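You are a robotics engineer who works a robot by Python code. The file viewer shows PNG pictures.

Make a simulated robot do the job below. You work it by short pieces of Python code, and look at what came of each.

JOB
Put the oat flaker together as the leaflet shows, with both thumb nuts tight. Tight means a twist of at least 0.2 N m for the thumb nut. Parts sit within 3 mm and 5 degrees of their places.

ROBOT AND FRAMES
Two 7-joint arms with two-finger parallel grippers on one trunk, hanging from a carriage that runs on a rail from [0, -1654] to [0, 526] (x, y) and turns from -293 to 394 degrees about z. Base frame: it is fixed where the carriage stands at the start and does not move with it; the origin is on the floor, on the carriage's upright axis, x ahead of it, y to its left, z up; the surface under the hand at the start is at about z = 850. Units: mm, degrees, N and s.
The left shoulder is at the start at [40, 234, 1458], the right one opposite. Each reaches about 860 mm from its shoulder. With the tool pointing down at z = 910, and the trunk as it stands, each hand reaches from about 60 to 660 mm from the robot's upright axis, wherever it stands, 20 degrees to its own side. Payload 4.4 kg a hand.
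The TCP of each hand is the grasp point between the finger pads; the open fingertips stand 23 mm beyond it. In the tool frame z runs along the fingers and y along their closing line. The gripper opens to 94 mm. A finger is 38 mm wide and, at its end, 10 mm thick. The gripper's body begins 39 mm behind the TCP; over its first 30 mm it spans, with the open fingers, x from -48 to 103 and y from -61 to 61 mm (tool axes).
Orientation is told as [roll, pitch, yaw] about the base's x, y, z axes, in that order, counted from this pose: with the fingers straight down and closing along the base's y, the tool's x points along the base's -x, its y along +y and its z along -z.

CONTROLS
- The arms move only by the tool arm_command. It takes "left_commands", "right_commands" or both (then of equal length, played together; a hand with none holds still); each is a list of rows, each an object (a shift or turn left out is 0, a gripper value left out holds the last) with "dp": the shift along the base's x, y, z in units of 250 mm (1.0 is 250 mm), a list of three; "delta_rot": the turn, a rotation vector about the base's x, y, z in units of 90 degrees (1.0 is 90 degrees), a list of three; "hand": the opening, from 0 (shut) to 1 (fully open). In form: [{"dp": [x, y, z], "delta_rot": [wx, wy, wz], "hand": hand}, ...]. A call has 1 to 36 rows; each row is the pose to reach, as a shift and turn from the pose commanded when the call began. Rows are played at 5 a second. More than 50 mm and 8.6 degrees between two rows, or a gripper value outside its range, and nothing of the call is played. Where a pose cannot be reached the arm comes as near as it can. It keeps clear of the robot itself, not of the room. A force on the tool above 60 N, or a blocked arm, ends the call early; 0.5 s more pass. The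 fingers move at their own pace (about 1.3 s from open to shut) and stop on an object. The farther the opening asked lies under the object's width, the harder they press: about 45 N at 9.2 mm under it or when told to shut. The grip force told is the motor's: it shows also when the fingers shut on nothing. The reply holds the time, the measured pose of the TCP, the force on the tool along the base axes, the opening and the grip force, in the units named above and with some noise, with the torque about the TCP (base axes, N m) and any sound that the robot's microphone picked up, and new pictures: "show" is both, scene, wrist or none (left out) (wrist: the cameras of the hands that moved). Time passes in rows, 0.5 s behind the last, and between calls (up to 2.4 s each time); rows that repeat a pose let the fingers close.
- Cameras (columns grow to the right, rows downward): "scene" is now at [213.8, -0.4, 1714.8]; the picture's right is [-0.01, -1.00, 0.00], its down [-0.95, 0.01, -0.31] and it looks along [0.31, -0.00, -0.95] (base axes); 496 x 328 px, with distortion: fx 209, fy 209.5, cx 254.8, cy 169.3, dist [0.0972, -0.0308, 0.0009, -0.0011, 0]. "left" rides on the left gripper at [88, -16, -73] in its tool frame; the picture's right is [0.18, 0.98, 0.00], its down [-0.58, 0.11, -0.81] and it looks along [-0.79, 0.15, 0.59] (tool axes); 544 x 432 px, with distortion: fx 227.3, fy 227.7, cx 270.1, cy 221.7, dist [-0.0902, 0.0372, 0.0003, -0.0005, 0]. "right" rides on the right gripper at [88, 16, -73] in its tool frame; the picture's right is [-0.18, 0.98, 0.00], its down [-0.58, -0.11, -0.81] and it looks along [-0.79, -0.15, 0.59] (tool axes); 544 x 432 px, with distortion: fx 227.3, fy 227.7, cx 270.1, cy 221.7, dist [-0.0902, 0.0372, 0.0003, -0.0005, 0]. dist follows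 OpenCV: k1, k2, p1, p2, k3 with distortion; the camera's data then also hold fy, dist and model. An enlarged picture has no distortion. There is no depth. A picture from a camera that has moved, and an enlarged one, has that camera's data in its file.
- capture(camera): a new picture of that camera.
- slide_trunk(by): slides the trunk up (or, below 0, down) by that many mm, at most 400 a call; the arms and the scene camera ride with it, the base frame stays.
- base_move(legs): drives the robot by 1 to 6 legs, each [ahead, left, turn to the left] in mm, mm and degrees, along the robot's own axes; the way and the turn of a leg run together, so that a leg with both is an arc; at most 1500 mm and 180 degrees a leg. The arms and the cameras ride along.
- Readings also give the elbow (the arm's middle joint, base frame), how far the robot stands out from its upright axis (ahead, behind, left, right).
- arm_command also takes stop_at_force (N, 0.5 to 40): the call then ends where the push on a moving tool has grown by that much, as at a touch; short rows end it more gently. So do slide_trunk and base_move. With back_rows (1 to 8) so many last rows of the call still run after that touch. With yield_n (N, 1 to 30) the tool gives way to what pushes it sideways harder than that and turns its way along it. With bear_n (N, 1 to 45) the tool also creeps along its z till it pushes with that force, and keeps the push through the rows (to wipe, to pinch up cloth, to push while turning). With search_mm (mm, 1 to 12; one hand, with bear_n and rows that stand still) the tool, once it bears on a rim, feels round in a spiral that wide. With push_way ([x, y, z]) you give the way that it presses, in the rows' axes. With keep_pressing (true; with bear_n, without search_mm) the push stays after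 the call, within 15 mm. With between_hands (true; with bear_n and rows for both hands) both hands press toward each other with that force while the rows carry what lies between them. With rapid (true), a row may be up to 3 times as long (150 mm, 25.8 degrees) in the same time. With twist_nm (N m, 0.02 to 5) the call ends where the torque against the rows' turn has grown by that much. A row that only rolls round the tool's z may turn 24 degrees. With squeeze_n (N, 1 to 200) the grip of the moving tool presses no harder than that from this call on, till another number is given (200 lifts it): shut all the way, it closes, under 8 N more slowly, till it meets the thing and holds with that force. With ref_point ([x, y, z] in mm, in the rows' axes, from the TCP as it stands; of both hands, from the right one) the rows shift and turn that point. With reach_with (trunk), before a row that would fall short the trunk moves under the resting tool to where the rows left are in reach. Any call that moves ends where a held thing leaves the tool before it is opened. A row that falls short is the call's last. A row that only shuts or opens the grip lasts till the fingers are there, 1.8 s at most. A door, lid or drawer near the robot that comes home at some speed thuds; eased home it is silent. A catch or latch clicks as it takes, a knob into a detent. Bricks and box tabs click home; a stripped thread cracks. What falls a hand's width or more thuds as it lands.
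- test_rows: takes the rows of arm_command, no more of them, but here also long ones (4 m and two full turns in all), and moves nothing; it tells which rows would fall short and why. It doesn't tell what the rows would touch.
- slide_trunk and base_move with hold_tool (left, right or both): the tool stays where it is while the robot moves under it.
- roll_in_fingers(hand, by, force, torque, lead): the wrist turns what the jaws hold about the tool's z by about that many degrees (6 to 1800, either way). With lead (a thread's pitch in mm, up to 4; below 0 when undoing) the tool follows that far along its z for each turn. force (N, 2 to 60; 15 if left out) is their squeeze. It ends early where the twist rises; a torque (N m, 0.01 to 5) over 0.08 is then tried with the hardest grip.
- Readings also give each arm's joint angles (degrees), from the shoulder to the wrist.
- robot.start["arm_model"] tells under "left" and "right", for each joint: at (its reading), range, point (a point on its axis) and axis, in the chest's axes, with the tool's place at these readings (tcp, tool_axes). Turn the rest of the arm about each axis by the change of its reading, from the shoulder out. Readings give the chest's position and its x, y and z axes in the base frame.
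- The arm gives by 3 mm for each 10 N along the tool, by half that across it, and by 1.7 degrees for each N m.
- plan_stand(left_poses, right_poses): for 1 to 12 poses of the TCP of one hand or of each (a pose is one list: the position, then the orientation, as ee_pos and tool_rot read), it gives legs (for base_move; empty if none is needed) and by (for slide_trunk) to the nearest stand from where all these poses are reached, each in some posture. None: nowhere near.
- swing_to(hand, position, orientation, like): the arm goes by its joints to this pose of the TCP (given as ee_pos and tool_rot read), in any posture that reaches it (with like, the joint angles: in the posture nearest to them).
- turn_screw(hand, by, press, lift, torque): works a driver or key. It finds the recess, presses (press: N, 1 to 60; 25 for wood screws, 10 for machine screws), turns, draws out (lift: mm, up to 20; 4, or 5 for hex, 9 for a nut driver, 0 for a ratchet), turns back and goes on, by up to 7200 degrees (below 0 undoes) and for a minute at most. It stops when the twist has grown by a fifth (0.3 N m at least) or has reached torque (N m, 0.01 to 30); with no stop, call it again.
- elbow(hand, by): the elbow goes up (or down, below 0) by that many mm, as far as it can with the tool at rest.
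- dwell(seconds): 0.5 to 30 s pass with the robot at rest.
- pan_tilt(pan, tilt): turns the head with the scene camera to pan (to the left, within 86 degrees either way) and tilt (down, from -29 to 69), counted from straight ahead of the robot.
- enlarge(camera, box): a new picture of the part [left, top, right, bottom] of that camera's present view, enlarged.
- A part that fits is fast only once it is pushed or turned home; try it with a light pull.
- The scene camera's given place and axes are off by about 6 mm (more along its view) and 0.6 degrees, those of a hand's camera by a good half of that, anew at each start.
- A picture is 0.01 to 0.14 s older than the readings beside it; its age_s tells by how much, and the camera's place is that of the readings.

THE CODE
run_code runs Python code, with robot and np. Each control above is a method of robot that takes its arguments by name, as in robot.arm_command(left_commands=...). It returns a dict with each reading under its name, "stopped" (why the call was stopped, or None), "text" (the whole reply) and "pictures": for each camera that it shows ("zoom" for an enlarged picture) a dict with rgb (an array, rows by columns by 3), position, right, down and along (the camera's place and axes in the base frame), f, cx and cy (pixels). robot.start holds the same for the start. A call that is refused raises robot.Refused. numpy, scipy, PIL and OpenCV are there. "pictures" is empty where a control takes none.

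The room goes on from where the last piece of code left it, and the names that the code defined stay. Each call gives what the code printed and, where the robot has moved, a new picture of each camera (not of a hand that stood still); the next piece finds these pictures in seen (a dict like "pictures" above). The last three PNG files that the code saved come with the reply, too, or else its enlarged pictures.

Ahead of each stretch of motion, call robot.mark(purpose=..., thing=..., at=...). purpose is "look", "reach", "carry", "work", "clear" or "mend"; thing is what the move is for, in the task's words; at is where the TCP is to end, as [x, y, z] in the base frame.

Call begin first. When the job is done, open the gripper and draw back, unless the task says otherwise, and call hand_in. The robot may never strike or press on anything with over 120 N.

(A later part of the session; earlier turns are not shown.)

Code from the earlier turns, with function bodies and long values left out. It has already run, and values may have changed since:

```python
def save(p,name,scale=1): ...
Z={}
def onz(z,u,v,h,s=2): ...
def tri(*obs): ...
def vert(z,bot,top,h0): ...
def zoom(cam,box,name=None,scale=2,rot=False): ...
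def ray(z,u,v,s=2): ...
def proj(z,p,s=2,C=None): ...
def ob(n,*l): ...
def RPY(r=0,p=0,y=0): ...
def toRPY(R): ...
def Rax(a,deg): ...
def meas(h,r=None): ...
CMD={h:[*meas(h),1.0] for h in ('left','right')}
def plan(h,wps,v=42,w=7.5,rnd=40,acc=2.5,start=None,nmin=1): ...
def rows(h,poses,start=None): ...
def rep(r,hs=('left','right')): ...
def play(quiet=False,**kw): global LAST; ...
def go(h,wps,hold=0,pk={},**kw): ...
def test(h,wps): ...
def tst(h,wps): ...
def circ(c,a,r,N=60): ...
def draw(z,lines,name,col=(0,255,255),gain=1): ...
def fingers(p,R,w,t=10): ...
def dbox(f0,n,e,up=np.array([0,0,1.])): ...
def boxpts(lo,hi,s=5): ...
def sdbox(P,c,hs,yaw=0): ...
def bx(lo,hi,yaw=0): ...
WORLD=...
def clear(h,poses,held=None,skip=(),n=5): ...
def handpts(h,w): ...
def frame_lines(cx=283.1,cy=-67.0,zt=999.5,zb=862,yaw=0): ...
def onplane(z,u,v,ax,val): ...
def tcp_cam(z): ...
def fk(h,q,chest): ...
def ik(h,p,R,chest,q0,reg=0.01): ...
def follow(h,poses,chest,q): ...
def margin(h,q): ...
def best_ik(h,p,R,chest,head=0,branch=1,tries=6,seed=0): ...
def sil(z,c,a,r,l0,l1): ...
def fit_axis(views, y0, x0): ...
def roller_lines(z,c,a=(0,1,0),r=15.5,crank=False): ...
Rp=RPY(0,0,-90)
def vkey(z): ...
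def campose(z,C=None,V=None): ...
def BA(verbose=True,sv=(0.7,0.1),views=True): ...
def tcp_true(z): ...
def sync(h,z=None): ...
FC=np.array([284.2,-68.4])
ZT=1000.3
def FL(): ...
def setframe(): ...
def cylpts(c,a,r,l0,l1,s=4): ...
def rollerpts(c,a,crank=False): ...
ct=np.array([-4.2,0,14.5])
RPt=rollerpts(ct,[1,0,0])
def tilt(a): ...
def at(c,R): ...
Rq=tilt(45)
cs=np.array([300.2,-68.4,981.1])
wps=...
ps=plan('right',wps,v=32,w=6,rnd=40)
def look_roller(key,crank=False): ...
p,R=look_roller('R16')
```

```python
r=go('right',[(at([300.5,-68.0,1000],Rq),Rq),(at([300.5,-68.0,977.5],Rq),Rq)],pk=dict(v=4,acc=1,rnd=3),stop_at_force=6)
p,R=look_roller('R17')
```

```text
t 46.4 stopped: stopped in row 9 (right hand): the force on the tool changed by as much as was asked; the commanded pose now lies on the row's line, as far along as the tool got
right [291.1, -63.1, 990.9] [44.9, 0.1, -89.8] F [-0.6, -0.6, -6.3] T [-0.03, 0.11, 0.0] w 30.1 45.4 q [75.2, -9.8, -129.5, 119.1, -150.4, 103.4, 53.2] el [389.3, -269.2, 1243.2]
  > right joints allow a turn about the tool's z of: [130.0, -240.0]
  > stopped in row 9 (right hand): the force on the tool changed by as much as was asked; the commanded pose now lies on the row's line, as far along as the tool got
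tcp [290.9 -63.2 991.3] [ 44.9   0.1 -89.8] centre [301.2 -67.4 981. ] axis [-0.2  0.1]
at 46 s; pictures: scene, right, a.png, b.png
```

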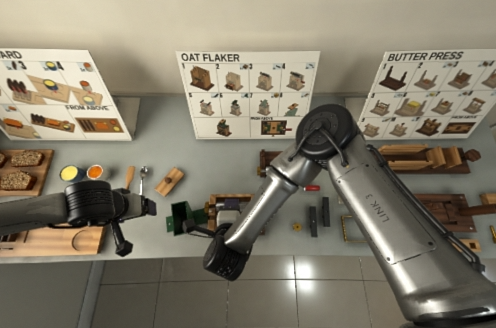

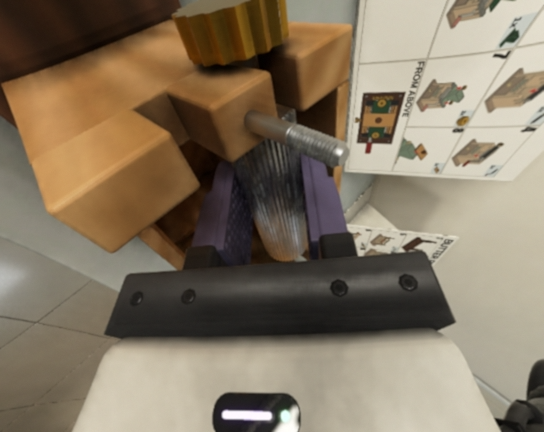

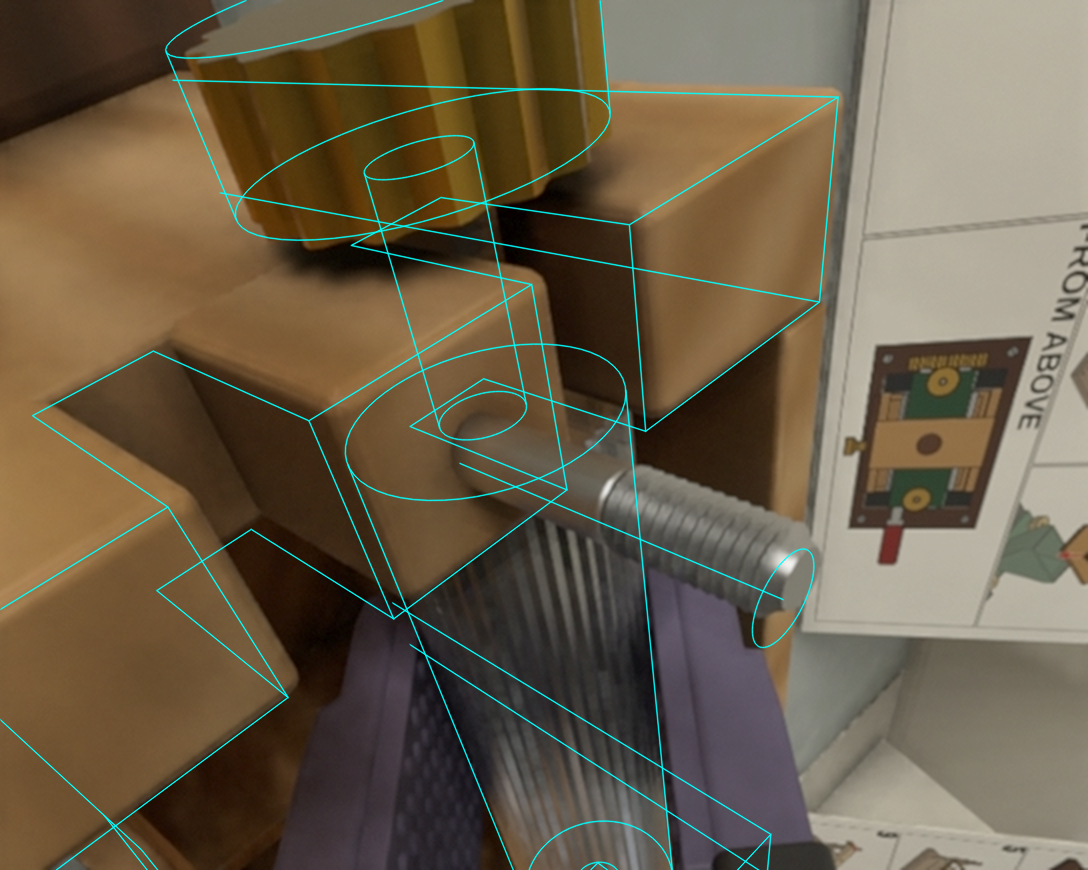

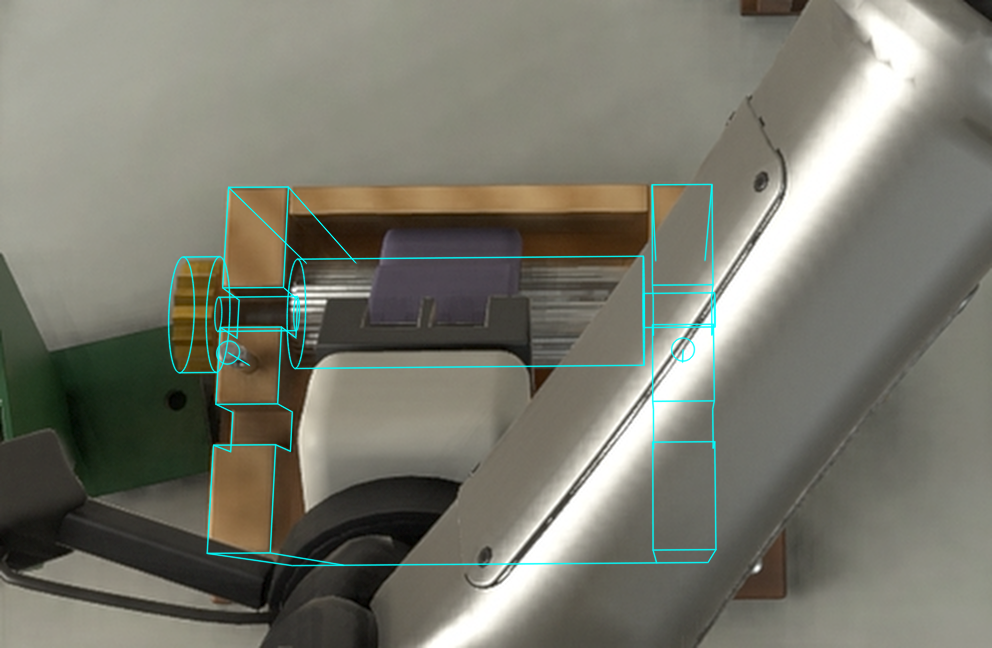

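```python
p0=CMD['right'][0].copy(); R1=CMD['right'][1]; p1=p0+[-0.3,-0.3,-1.5]
rel=[(p1,R1,0.0),(p1,R1,35.5/94),(p1,R1,35.5/94)]
cb=np.array([442.2,-223.5,879.6]); Rb=tilt(-28); ctb=np.array([3,0,17.3]); pb=cb-Rb@ctb; print(pb)
wps=[(p1-R1[:,2]*26+[0,0,6],R1,38),([290,-75,1075],tilt(36),46),([400,-170,1060],tilt(5),50),(pb-Rb[:,2]*70+[-10,0,15],tilt(-24),50),(pb-Rb[:,2]*32,Rb,50)]
ps=plan('right',wps,v=34,w=6.5,rnd=35,start=list(rel[-1])); print(len(ps))
WORLD['rollA']=bx([300.2-13,-118,968],[300.2+13,-18,994]); WORLD['cradle']=bx([424,-295,849],[528,-152,856])
clear('right',ps,skip=('rollA',),n=6); clear('right',[(pb,Rb,48/94)],n=4)
R48=tilt(48); cf=np.array([268.2,-68.4,981.1])
print(robot.test_rows(right_commands=rows('right',ps+[(pb,Rb,.5),(pb+[0,0,100],Rb,0),(np.array([380,-130,1095.]),tilt(10),0),(np.array([270,-70,1085.]),tilt(38),0),(cf+[0,0,45]-R48@ctb,R48,0),(cf-R48@ctb,R48,0)]))['text'])
```

```text
[ 450.3 -226.5  894.9]
16
[(('fingers', 'back'), (3.2, 0)), (('fingers', 'studR'), (14.5, 4)), (('box', 'wallR'), (22.9, 0)), (('rail', 'wallL'), (23.5, 0)), (('body', 'wallL'), (25.2, 0)), (('fingers', 'wallL'), (25.5, 0))]
[(('fingers', 'cradle'), (2.6, 0)), (('fingers', 'counter'), (9.1, 0)), (('rail', 'cradle'), (48.9, 0)), (('rail', 'counter'), (55.4, 0))]
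every row is in reach
at 46 s; pictures: scene
```

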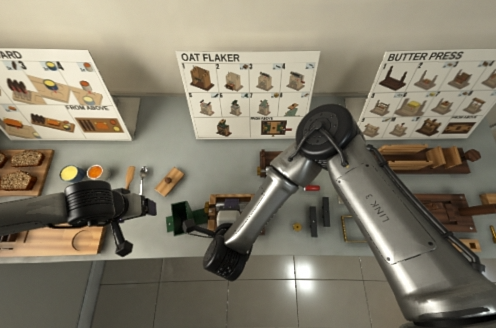

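```python
Rb=tilt(-22); pb=cb-Rb@ctb
wps=[(p1-R1[:,2]*26+[0,0,6],R1,38),([288,-72,1080],tilt(36),44),([400,-170,1065],tilt(5),46),(pb-Rb[:,2]*75+[-10,0,15],tilt(-19),46),(pb-Rb[:,2]*30,Rb,46)]
ps=plan('right',wps,v=34,w=6.5,rnd=35,start=list(rel[-1]))
robot.mark(purpose='clear',thing='plain roller',at=ps[3][0].tolist())
r=play(right=rel+ps[:4])
robot.mark(purpose='reach',thing='crank roller',at=pb.tolist())
r=play(right=ps[4:]+[ps[-1]]*2)
Z['R18']=zoom('right',[120,0,420,240]); print(tcp_true(Z['R18'])[0]); draw(Z['R18'],roller_lines(Z['R18'],cb,crank=True),'a.png',gain=1.2)
Z['F6']=zoom('scene',[192,182,276,242]); draw(Z['F6'],roller_lines(Z['F6'],cs),'b.png',gain=1.3)
```

```text
t 48.7 stopped: None
right [290.9, -74.9, 1068.3] [36.8, 0.1, -90.2] F [0.0, 0.8, -0.4] T [-0.01, 0.0, -0.02] w 43.9 0.0 q [86.0, -6.1, -119.7, 129.3, -135.3, 99.7, 52.5] el [405.0, -292.2, 1319.9]
  > right joints allow a turn about the tool's z of: [140.0, -240.0]
t 51.6 stopped: None
right [458.4, -226.6, 924.6] [-22.0, -0.3, -90.2] F [0.4, 0.5, 0.1] T [-0.02, 0.02, -0.01] w 45.6 0.0 q [74.5, 21.3, -114.7, 81.4, -80.3, 69.2, -32.6] el [384.5, -465.0, 1248.9]
  > left_mean force: [0.04, 0.03, -0.01]
  > right_mean force: [0.16, -0.17, 0.14]
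  > right joints allow a turn about the tool's z of: [210.0, -140.0]
[ 458.7 -227.1  924.9]
at 52 s; pictures: scene, right, a.png, b.png
```

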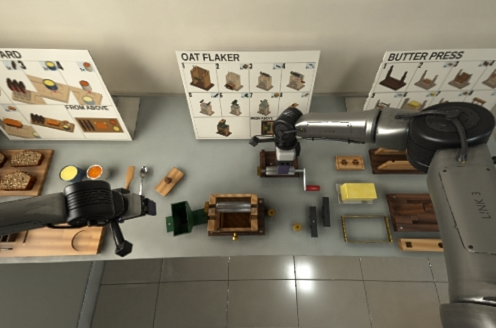

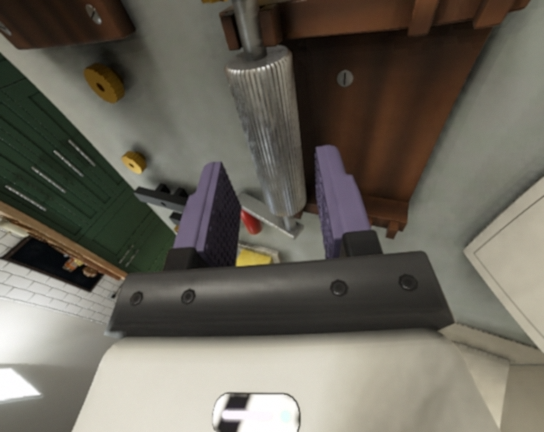

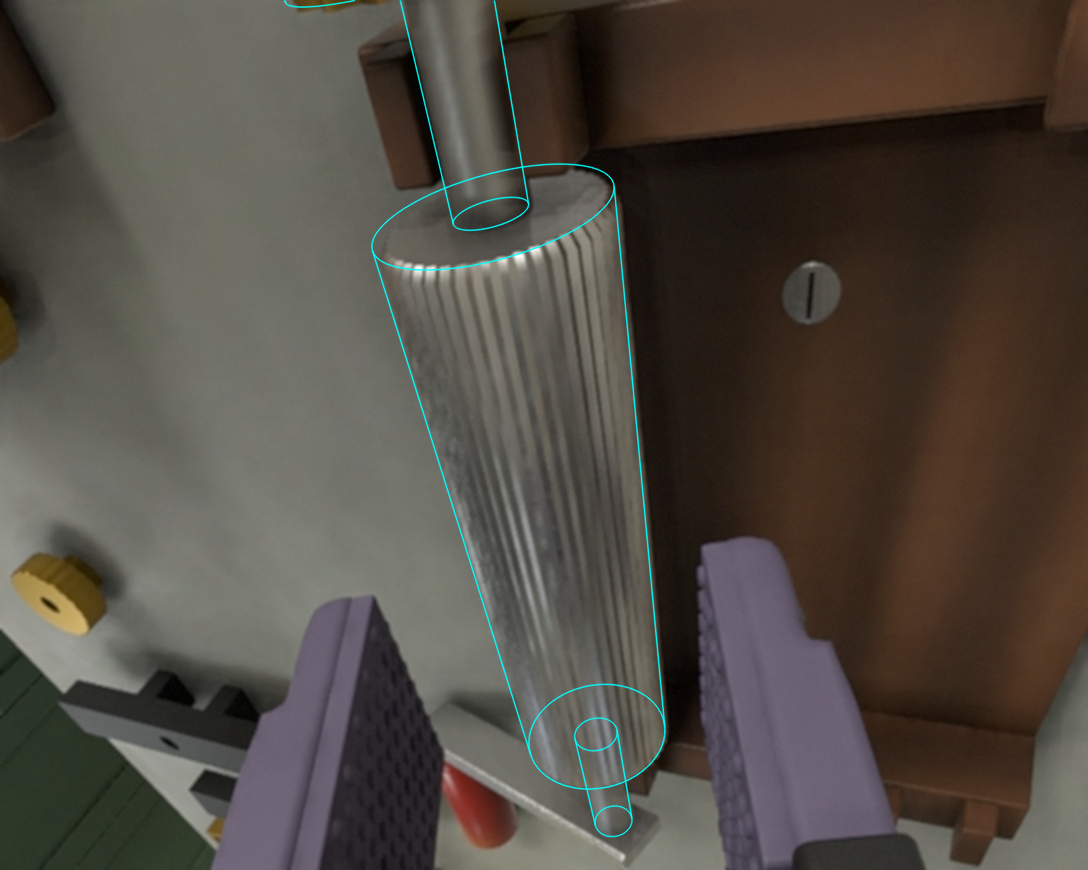

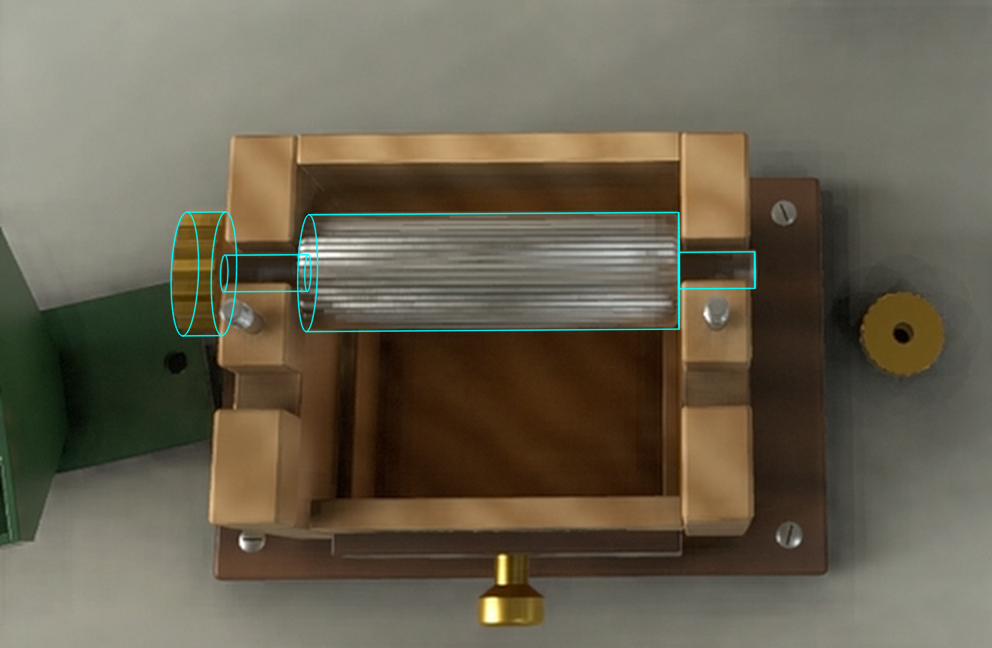

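```python
sync('right',Z['R18']); cb=np.array([442.5,-223.5,879.6]); pb=cb-Rb@ctb
ps=plan('right',[(pb,Rb,44)],v=12,acc=1.5)
r=play(right=ps+[ps[-1]]*2)
z=zoom('right',[120,0,420,240]); p,R=tcp_true(z); pm,Rm=meas('right'); rel_=(cb-(2*p+pm)/3)@R; print('roller in tool',rel_,(cb-p)@R)
d=np.array([0,rel_[1],rel_[2]-17.3])
if abs(d[1])<1.0: d[1]=0
if abs(d[2])<0.8: d[2]=0
pc=CMD['right'][0]+R@d; print('corr',d)
r=play(right=([(pc,Rb,44/94)] if d.any() else [])+[(pc,Rb,0.0)]*2)
Z['R19']=zoom('right',[120,0,420,240]); p,R=tcp_true(Z['R19']); print((cb-p)@R); draw(Z['R19'],roller_lines(Z['R19'],cb,crank=True),'a.png',gain=1.2)
```

```text
t 53.3 stopped: None
right [450.4, -226.3, 895.5] [-21.9, 0.3, -90.2] F [-0.7, 0.6, 0.1] T [0.0, 0.0, 0.01] w 44.2 0.0 q [71.4, 20.4, -115.2, 79.2, -81.7, 66.9, -33.6] el [377.9, -461.9, 1231.1]
  > left_mean force: [0.04, -0.07, -0.06]
  > right_mean force: [-0.13, -0.18, -0.1]
  > right joints allow a turn about the tool's z of: [210.0, -130.0]
roller in tool [ 3.  -1.5 17. ] [ 3.2 -1.5 16.6]
corr [ 0.  -1.5  0. ]
t 54.6 stopped: None
right [448.2, -225.5, 894.9] [-21.9, 0.2, -90.1] F [1.2, 0.9, 0.2] T [-0.02, -0.04, 0.04] w 30.3 45.3 q [71.4, 20.6, -115.3, 79.6, -81.9, 66.7, -33.3] el [377.0, -461.2, 1230.1]
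  > left_mean force: [0.04, -0.15, 0.34]
  > right_mean force: [1.05, -0.03, 0.13]
  > right joints allow a turn about the tool's z of: [210.0, -130.0]
[ 2.   0.8 16.6]
at 55 s; pictures: scene, right, a.png
```

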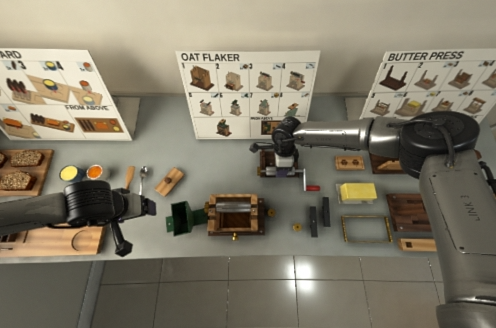

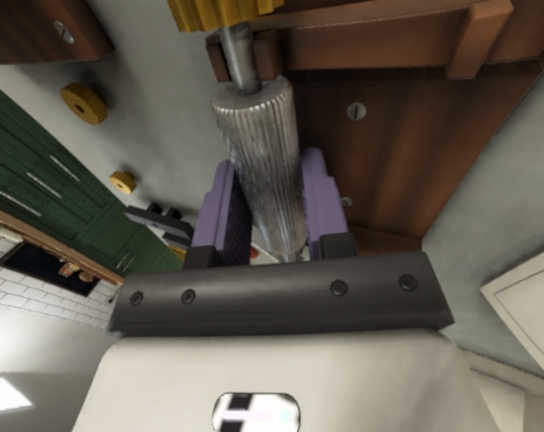

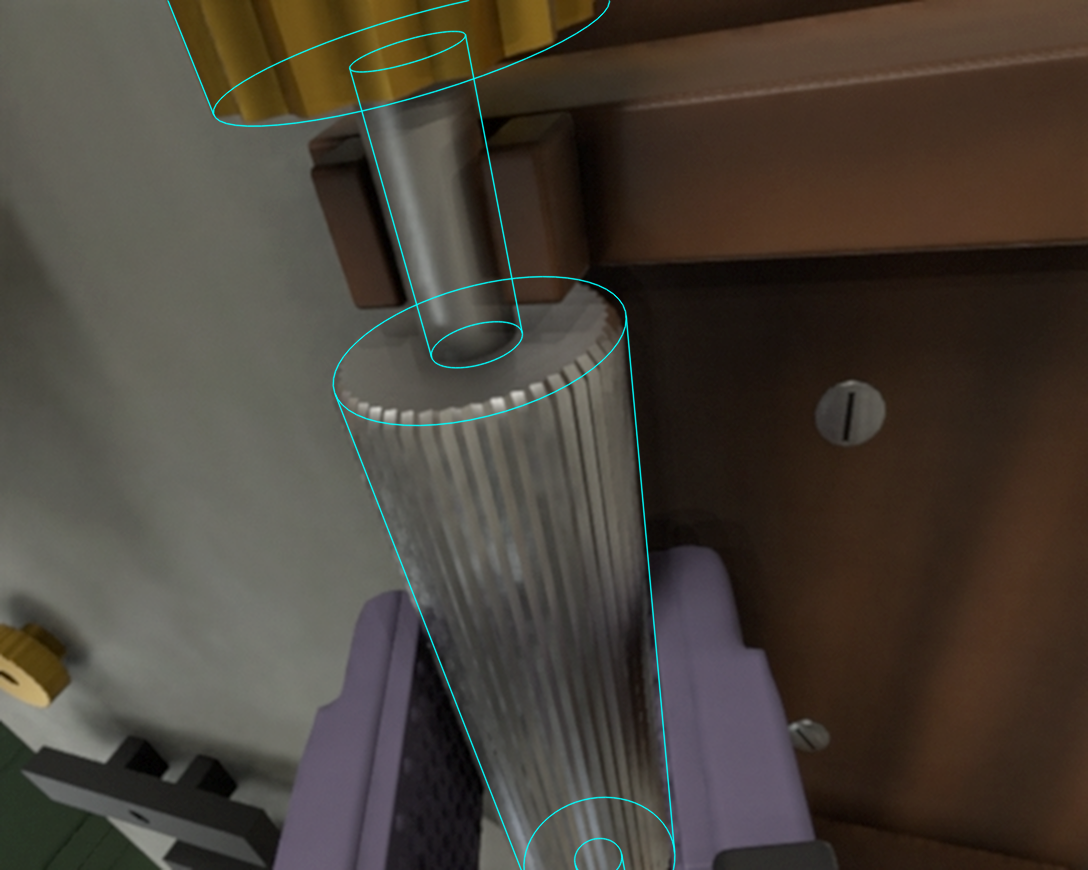

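```python
sync('right',Z['R19']); p,R=tcp_true(Z['R19'])
ct=np.array([1.5,0.2,16.6])
hcen=np.array([377,-223.5,859.]); arm=np.vstack([cylpts(cb+(hcen-cb)*s,[0,1,0],9,-92,-85) for s in np.linspace(0,1,12)])
RPb=np.vstack([rollerpts(ct,[1,0,0],True),(np.vstack([arm,cylpts(hcen,[0,1,0],10,-142,-92)])-p)@R])
for k in ('crank','cradle'): WORLD.pop(k,None)
WORLD['cradle']=bx([424,-295,849],[528,-152,886])
WORLD['rollA']=bx([300.2-11,-118,970],[300.2+11,-18,992])
Rq=tilt(47)
wps=[(CMD['right'][0]+[0,0,85],tilt(-18)),(at([385,-140,1078],tilt(8)),tilt(8)),(at([275,-70,1080],tilt(36)),tilt(36)),(at([267,-68.4,1025],Rq),Rq)]
ps=plan('right',wps,v=32,w=6,rnd=40); print(len(ps)); clear('right',ps[3:],(RPb,30),n=6)
txt=robot.test_rows(right_commands=rows('right',ps+[(at(cf,Rq),Rq,0)]))['text']; print(txt)
if txt.startswith('every'):
    robot.mark(purpose='carry',thing='crank roller',at=at(cf,Rq).tolist())
    r=play(right=ps+[ps[-1]]*2)
    p,R=look_roller('R20',True)
```

```text
17
[(('held', 'studR'), (6.8, 12)), (('held', 'studL'), (7.0, 13)), (('held', 'wallL'), (8.9, 13)), (('held', 'wallR'), (9.3, 13)), (('held', 'rollA'), (24.3, 13)), (('fingers', 'wallR'), (30.9, 13))]
every row is in reach
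t 58.5 stopped: None
right [254.8, -71.5, 1036.5] [46.9, -0.2, -90.0] F [0.4, -0.7, -7.9] T [0.08, 0.07, -0.02] w 30.3 44.7 q [84.3, -18.4, -130.4, 127.6, -139.0, 107.5, 66.4] el [384.0, -217.3, 1302.8]
  > left_mean force: [-0.28, -0.56, 0.02]
  > right_mean force: [0.15, 0.19, -7.52]
  > right joints allow a turn about the tool's z of: [110.0, -240.0]
tcp [ 255.2  -70.2 1037.2] [ 46.9  -0.2 -89.9] centre [ 267.5  -68.8 1026. ] axis [-0.1 -0.2]
at 59 s; pictures: scene, right, a.png, b.png
```

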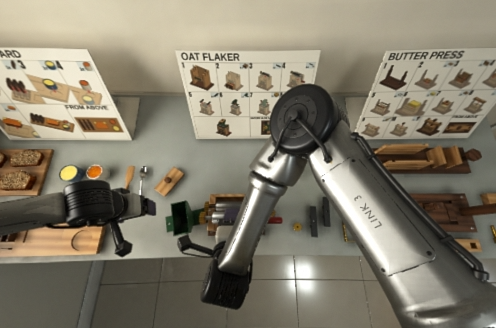

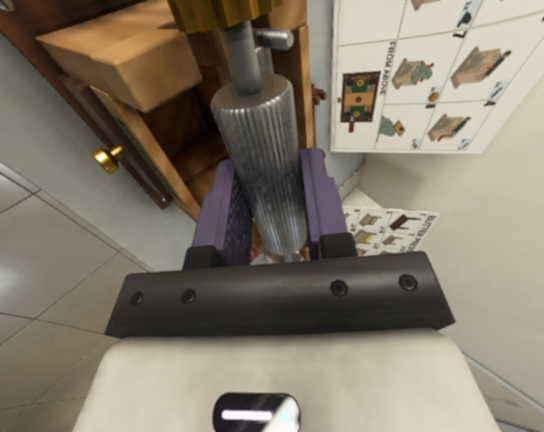

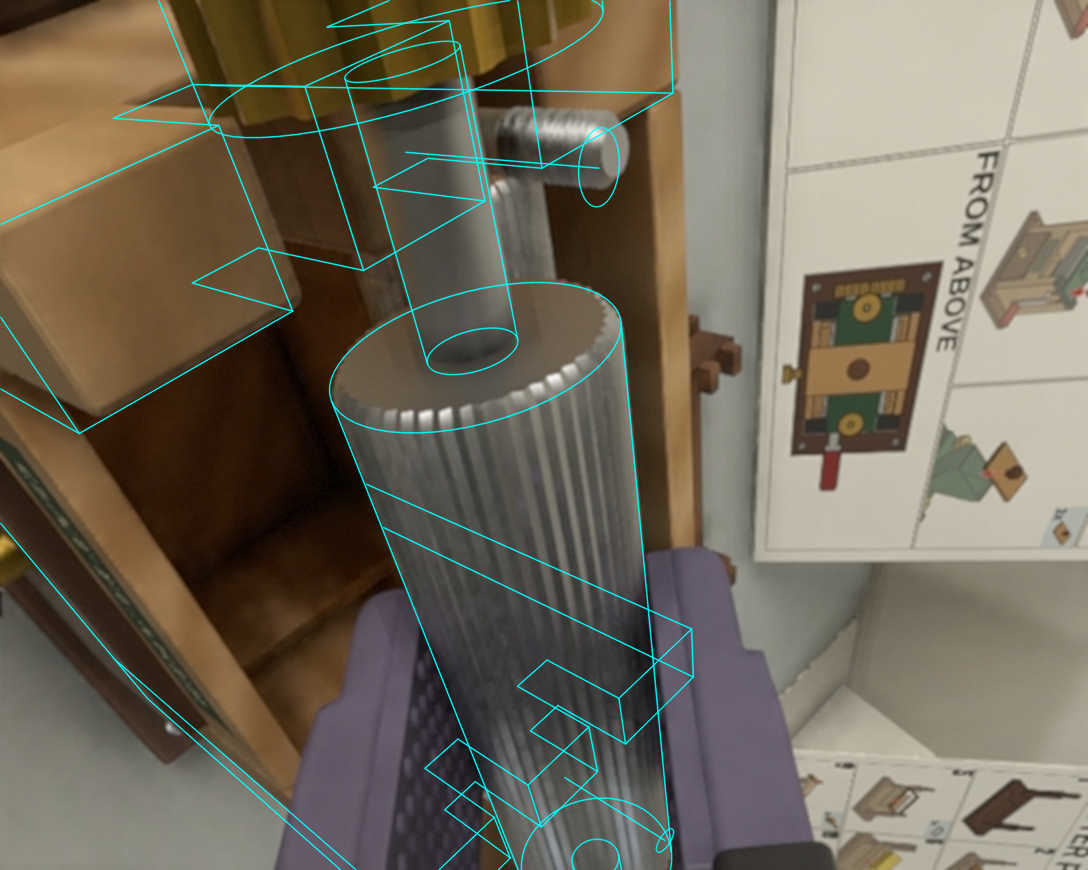

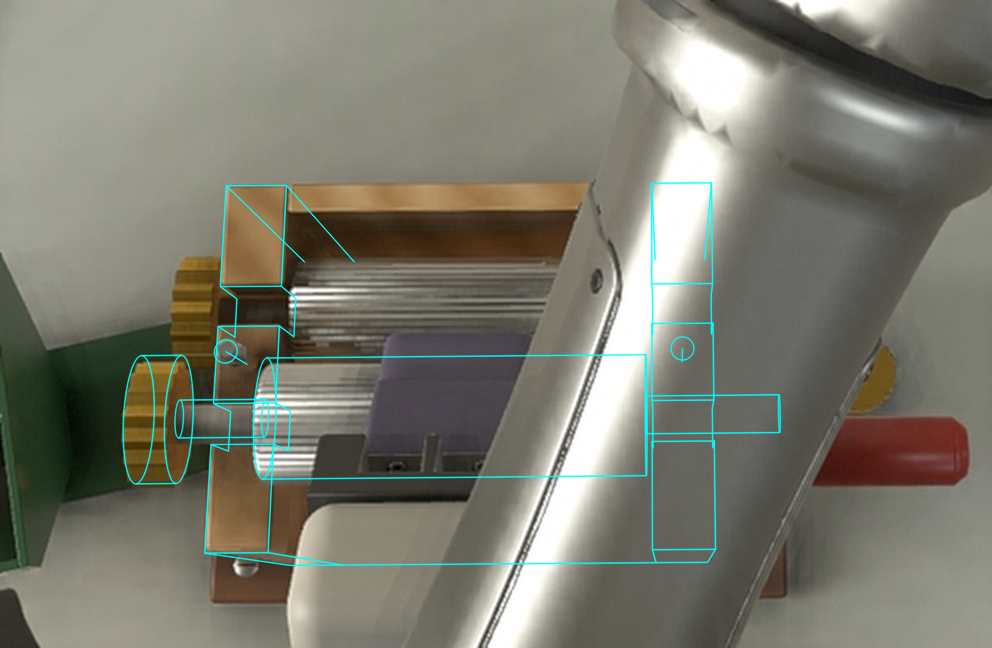

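```python
CMD['right'][0],CMD['right'][1]=tcp_true(Z['R20'])
r=go('right',[(at([268.7,-68.1,1020],Rq),Rq),(at([268.7,-68.1,1007.5],Rq),Rq)],pk=dict(v=5,acc=1,rnd=3),stop_at_force=4,hold=1)
p,R=look_roller('R21',True)
```

```text
t 59.9 stopped: None
right [254.7, -69.9, 1018.7] [46.9, -0.2, -90.0] F [-0.1, 0.0, -7.3] T [0.08, 0.04, 0.02] w 30.3 45.3 q [82.6, -18.8, -132.9, 125.3, -140.9, 106.1, 66.6] el [382.2, -214.7, 1289.1]
  > right joints allow a turn about the tool's z of: [120.0, -240.0]
tcp [ 256.9  -70.7 1017.9] [ 47.   -0.2 -89.9] centre [ 269.1  -69.2 1006.7] axis [-0.1 -0.2]
at 60 s; pictures: scene, right, a.png, b.png
```

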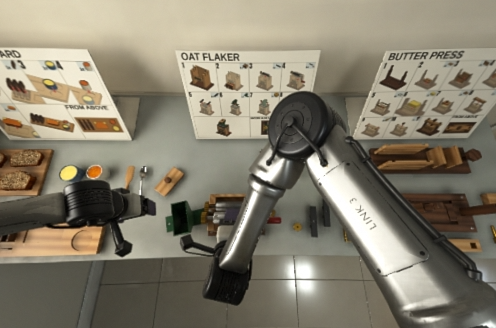

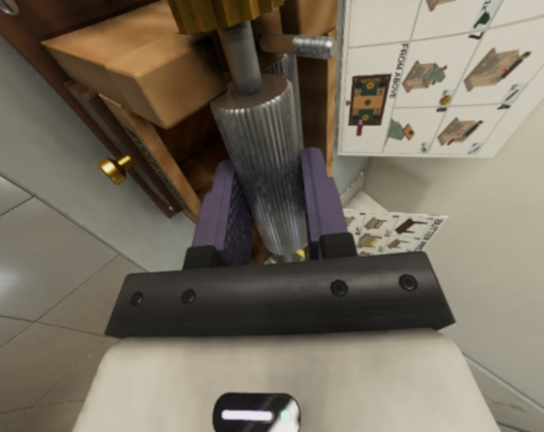

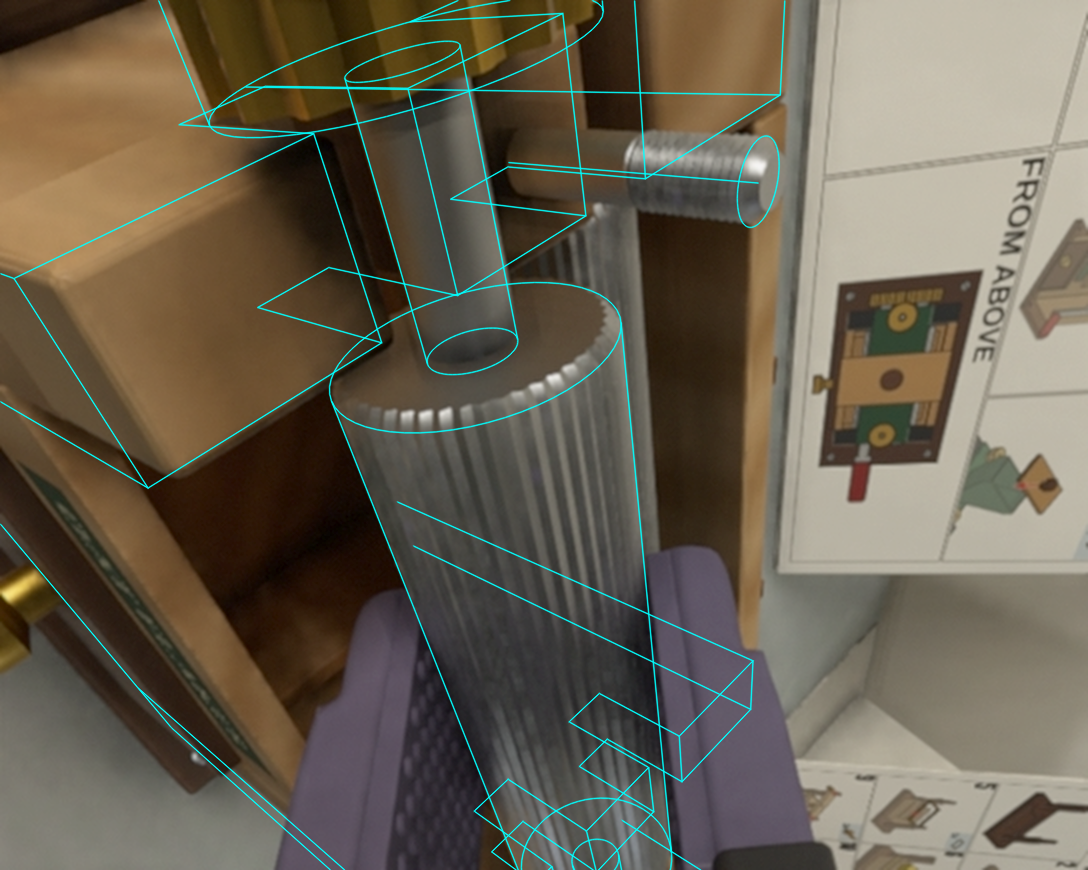

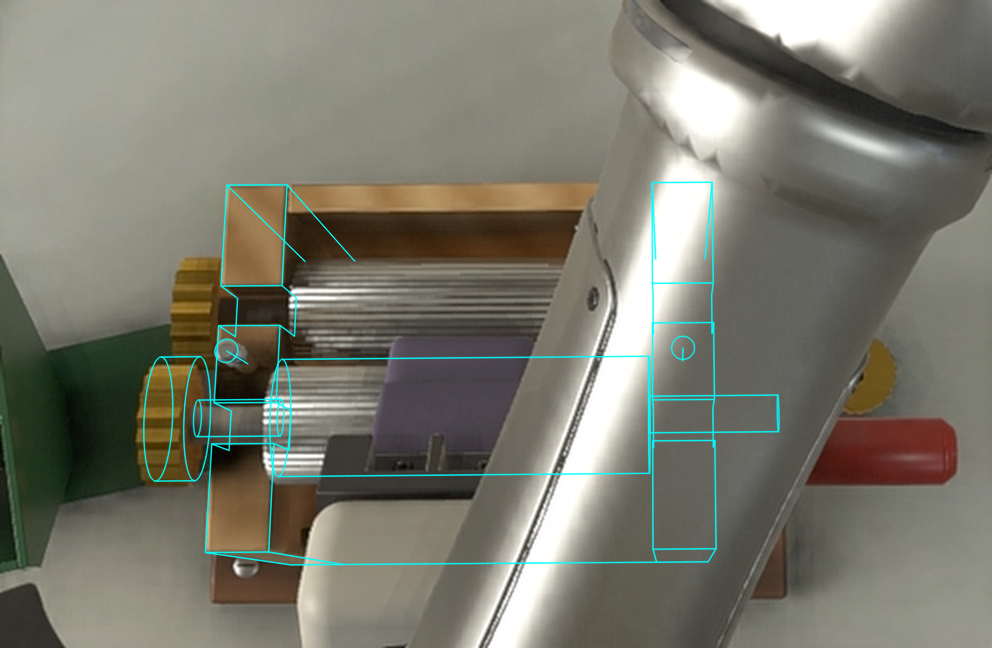

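```python
r=go('right',[(at([268.8,-68.5,1000],Rq),Rq),(at([268.8,-68.5,977.5],Rq),Rq)],pk=dict(v=4,acc=1,rnd=3),stop_at_force=7)
p,R=look_roller('R22',True)
```

```text
t 62.3 stopped: stopped in row 9 (right hand): the force on the tool changed by as much as was asked; the commanded pose now lies on the row's line, as far along as the tool got
right [255.4, -70.5, 990.6] [47.1, 0.0, -89.8] F [1.7, -0.6, -7.1] T [0.2, 0.05, 0.12] w 30.3 45.1 q [77.5, -17.5, -135.6, 121.5, -146.0, 105.8, 64.5] el [377.1, -224.8, 1267.6]
  > right joints allow a turn about the tool's z of: [120.0, -240.0]
  > stopped in row 9 (right hand): the force on the tool changed by as much as was asked; the commanded pose now lies on the row's line, as far along as the tool got
tcp [256.7 -70.8 991.3] [ 47.1   0.  -89.9] centre [269.  -69.3 980.1] axis [-0.1  0. ]
at 62 s; pictures: scene, right, a.png, b.png
```

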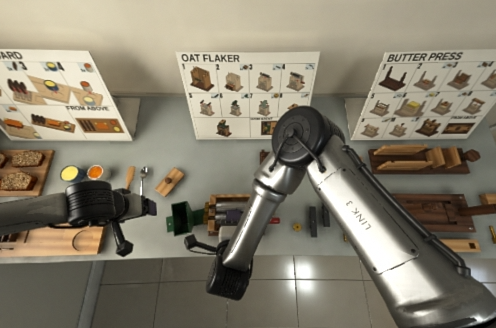

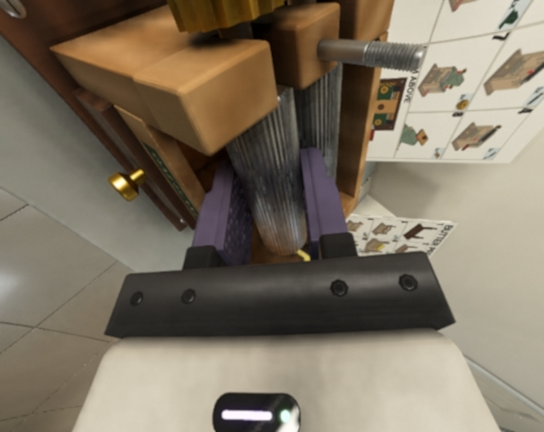

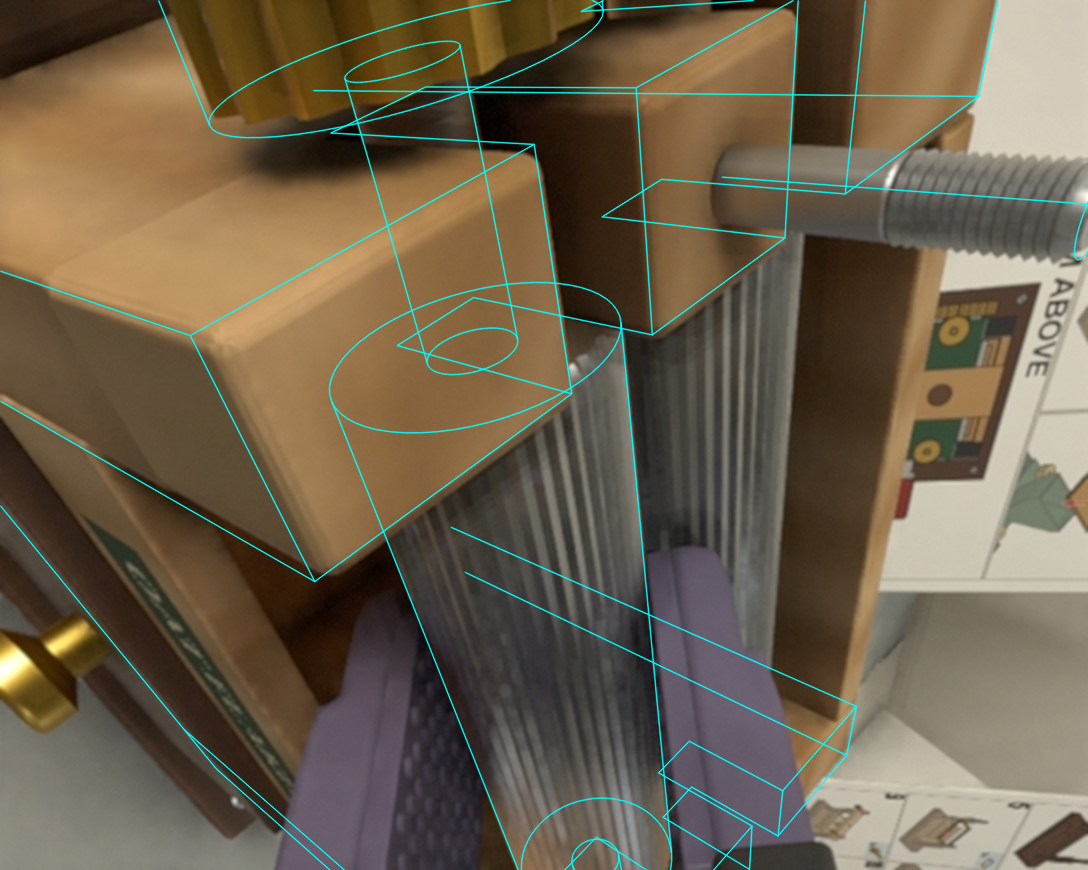

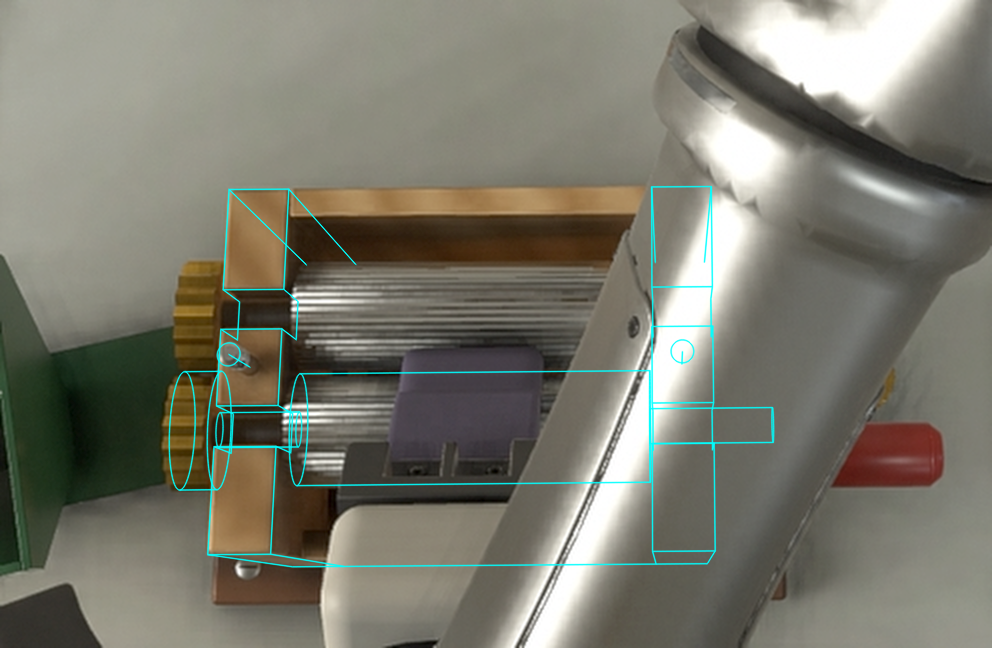

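```python
p0=CMD['right'][0].copy(); R1=CMD['right'][1]; p1=p0+[0.3,0,-1.0]
rel=[(p1,R1,0.0),(p1,R1,37/94),(p1,R1,37/94)]
b1=np.array([265.8,-329.1,875.2]); Rb1=RPY(0,0,-2.7); b2=np.array([298.5,-375.9,875.2]); Rb2=RPY(0,0,-3.7)
WORLD['crank']=bx([255,-210,898],[281,-150,992]); WORLD['gears']=bx([251,3,963],[318,16,998]); WORLD['rollA']=bx([256,-118,970],[312,-18,993])
wps=[(p1-R1[:,2]*28+[0,0,6],R1,38),([262,-95,1075],Rax('y',-32)@RPY(0,0,-80),38),([275,-260,1050],Rax('y',-8)@RPY(0,0,-30),36),(b1+[0,0,80],Rb1,34),(b1+[0,0,50],Rb1,34)]
ps=plan('right',wps,v=34,w=6.5,rnd=35,start=list(rel[-1])); print(len(ps)); clear('right',ps,n=6)
Rd=RPY(0,0,0)
print(robot.test_rows(right_commands=rows('right',ps+[(b1+[0,0,14],Rb1,.3),(b1+[0,0,120],Rb1,0),(np.array([280,-200,1080.]),Rd,0),(np.array([284,-8,1075.]),Rd,0),(np.array([284,-8,1026.]),Rd,0),(np.array([284,-8,1075.]),Rd,0),(np.array([290,-250,1060.]),Rd,0),(b2+[0,0,14],Rb2,.3),(b2+[0,0,160],Rb2,.3),(np.array([284,-128,1075.]),Rd,0),(np.array([284,-128,1026.]),Rd,0)]))['text'])
```

```text
20
[(('fingers', 'rollA'), (-0.2, 0)), (('fingers', 'rail'), (7.5, 0)), (('fingers', 'studR'), (18.2, 7)), (('fingers', 'wallR'), (21.0, 2)), (('fingers', 'crank'), (31.7, 13)), (('fingers', 'wallL'), (34.3, 0))]
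right hand would fall short: row 11, 12 (row 11: joint 4 at its end (1 is at the shoulder); short by 11.0 mm and 3.0 degrees; another posture of the arm reaches the last pose; with reach_with the robot looks for a place from which the rows are in reach)
at 62 s; pictures: scene
```

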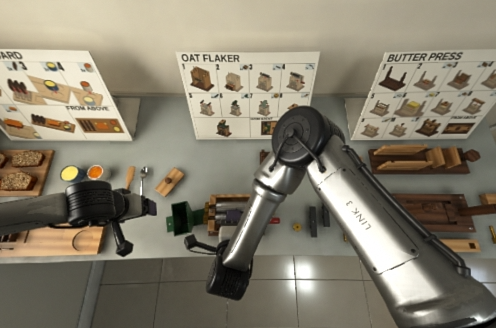

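```python
wps=[(p1-R1[:,2]*28+[0,0,6],R1,38),([275,-85,1078],Rax('y',-30)@RPY(0,0,-85),38),([335,-215,1050],Rax('y',-4)@RPY(0,0,-50),36),(b1+[12,10,100],RPY(0,0,-10),34),(b1+[0,0,48],Rb1,34)]
ps=plan('right',wps,v=34,w=6.5,rnd=35,start=list(rel[-1])); print(len(ps)); clear('right',ps,n=6)
txt=robot.test_rows(right_commands=rows('right',rel+ps))['text']; print(txt)
def bar_lines(c,yaw=0,R=None):
    R=Rax('z',yaw) if R is None else R; L=[]
    for z in (0,-11.6): L.append([(-49.8,-8.7,z),(49.8,-8.7,z),(49.8,8.7,z),(-49.8,8.7,z),(-49.8,-8.7,z)])
    for x in (-49.8,49.8):
        for y in (-8.7,8.7): L.append([(x,y,0),(x,y,-11.6)])
    L.append(circ([0,0,0],[0,0,1],3.75))
    for x in (-16,16): L.append([(x-4.6,-7.5,-25.3),(x+4.6,-7.5,-25.3),(x+4.6,7.5,-25.3),(x-4.6,7.5,-25.3),(x-4.6,-7.5,-25.3)])
    return [np.array(l,float)@R.T+c for l in L]
if txt.startswith('every'):
    robot.mark(purpose='clear',thing='crank roller',at=ps[4][0].tolist())
    r=play(right=rel+ps[:5])
    robot.mark(purpose='reach',thing='first bar',at=(b1+[0,0,14]).tolist())
    r=play(right=ps[5:]+[ps[-1]]*2)
    Z['R23']=zoom('right',[120,0,420,240]); print(tcp_true(Z['R23'])[0]); draw(Z['R23'],bar_lines(b1,-2.7)+bar_lines(b2,-3.7),'a.png',gain=1.4)
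    Z['F7']=zoom('scene',[196,182,292,246]); draw(Z['F7'],roller_lines(Z['F7'],cs)+roller_lines(Z['F7'],cf,crank=True),'b.png',gain=1.3)
    Z['R23b']=zoom('right',[380,30,544,260]); draw(Z['R23b'],FL(),'c.png',gain=1.4)
```

```text
21
[(('fingers', 'rollA'), (-0.3, 0)), (('fingers', 'studR'), (4.3, 7)), (('fingers', 'rail'), (7.5, 0)), (('fingers', 'wallR'), (24.9, 2)), (('fingers', 'crank'), (33.2, 14)), (('fingers', 'wallL'), (34.3, 0))]
every row is in reach
t 64.9 stopped: None
right [275.2, -90.3, 1069.5] [29.6, -2.8, -85.9] F [0.4, 0.8, 0.3] T [0.0, 0.01, -0.03] w 37.2 0.0 q [88.1, -4.1, -119.8, 132.3, -130.4, 93.8, 48.8] el [409.0, -302.9, 1334.5]
  > right joints allow a turn about the tool's z of: [140.0, -240.0]
t 68.9 stopped: None
right [265.0, -330.2, 924.3] [0.1, 0.0, -3.2] F [-0.1, -0.9, -0.2] T [0.0, 0.0, 0.04] w 34.2 0.0 q [69.6, 46.8, -126.6, 129.7, -138.3, 64.2, -77.4] el [293.0, -610.6, 1247.4]
  > left_mean force: [0.23, -0.31, 0.05]
  > right_mean force: [-0.12, 0.41, -0.03]
  > right joints allow a turn about the tool's z of: [310.0, -110.0]
[ 265.5 -328.3  925.6]
at 69 s; pictures: scene, right, a.png, b.png, c.png
```

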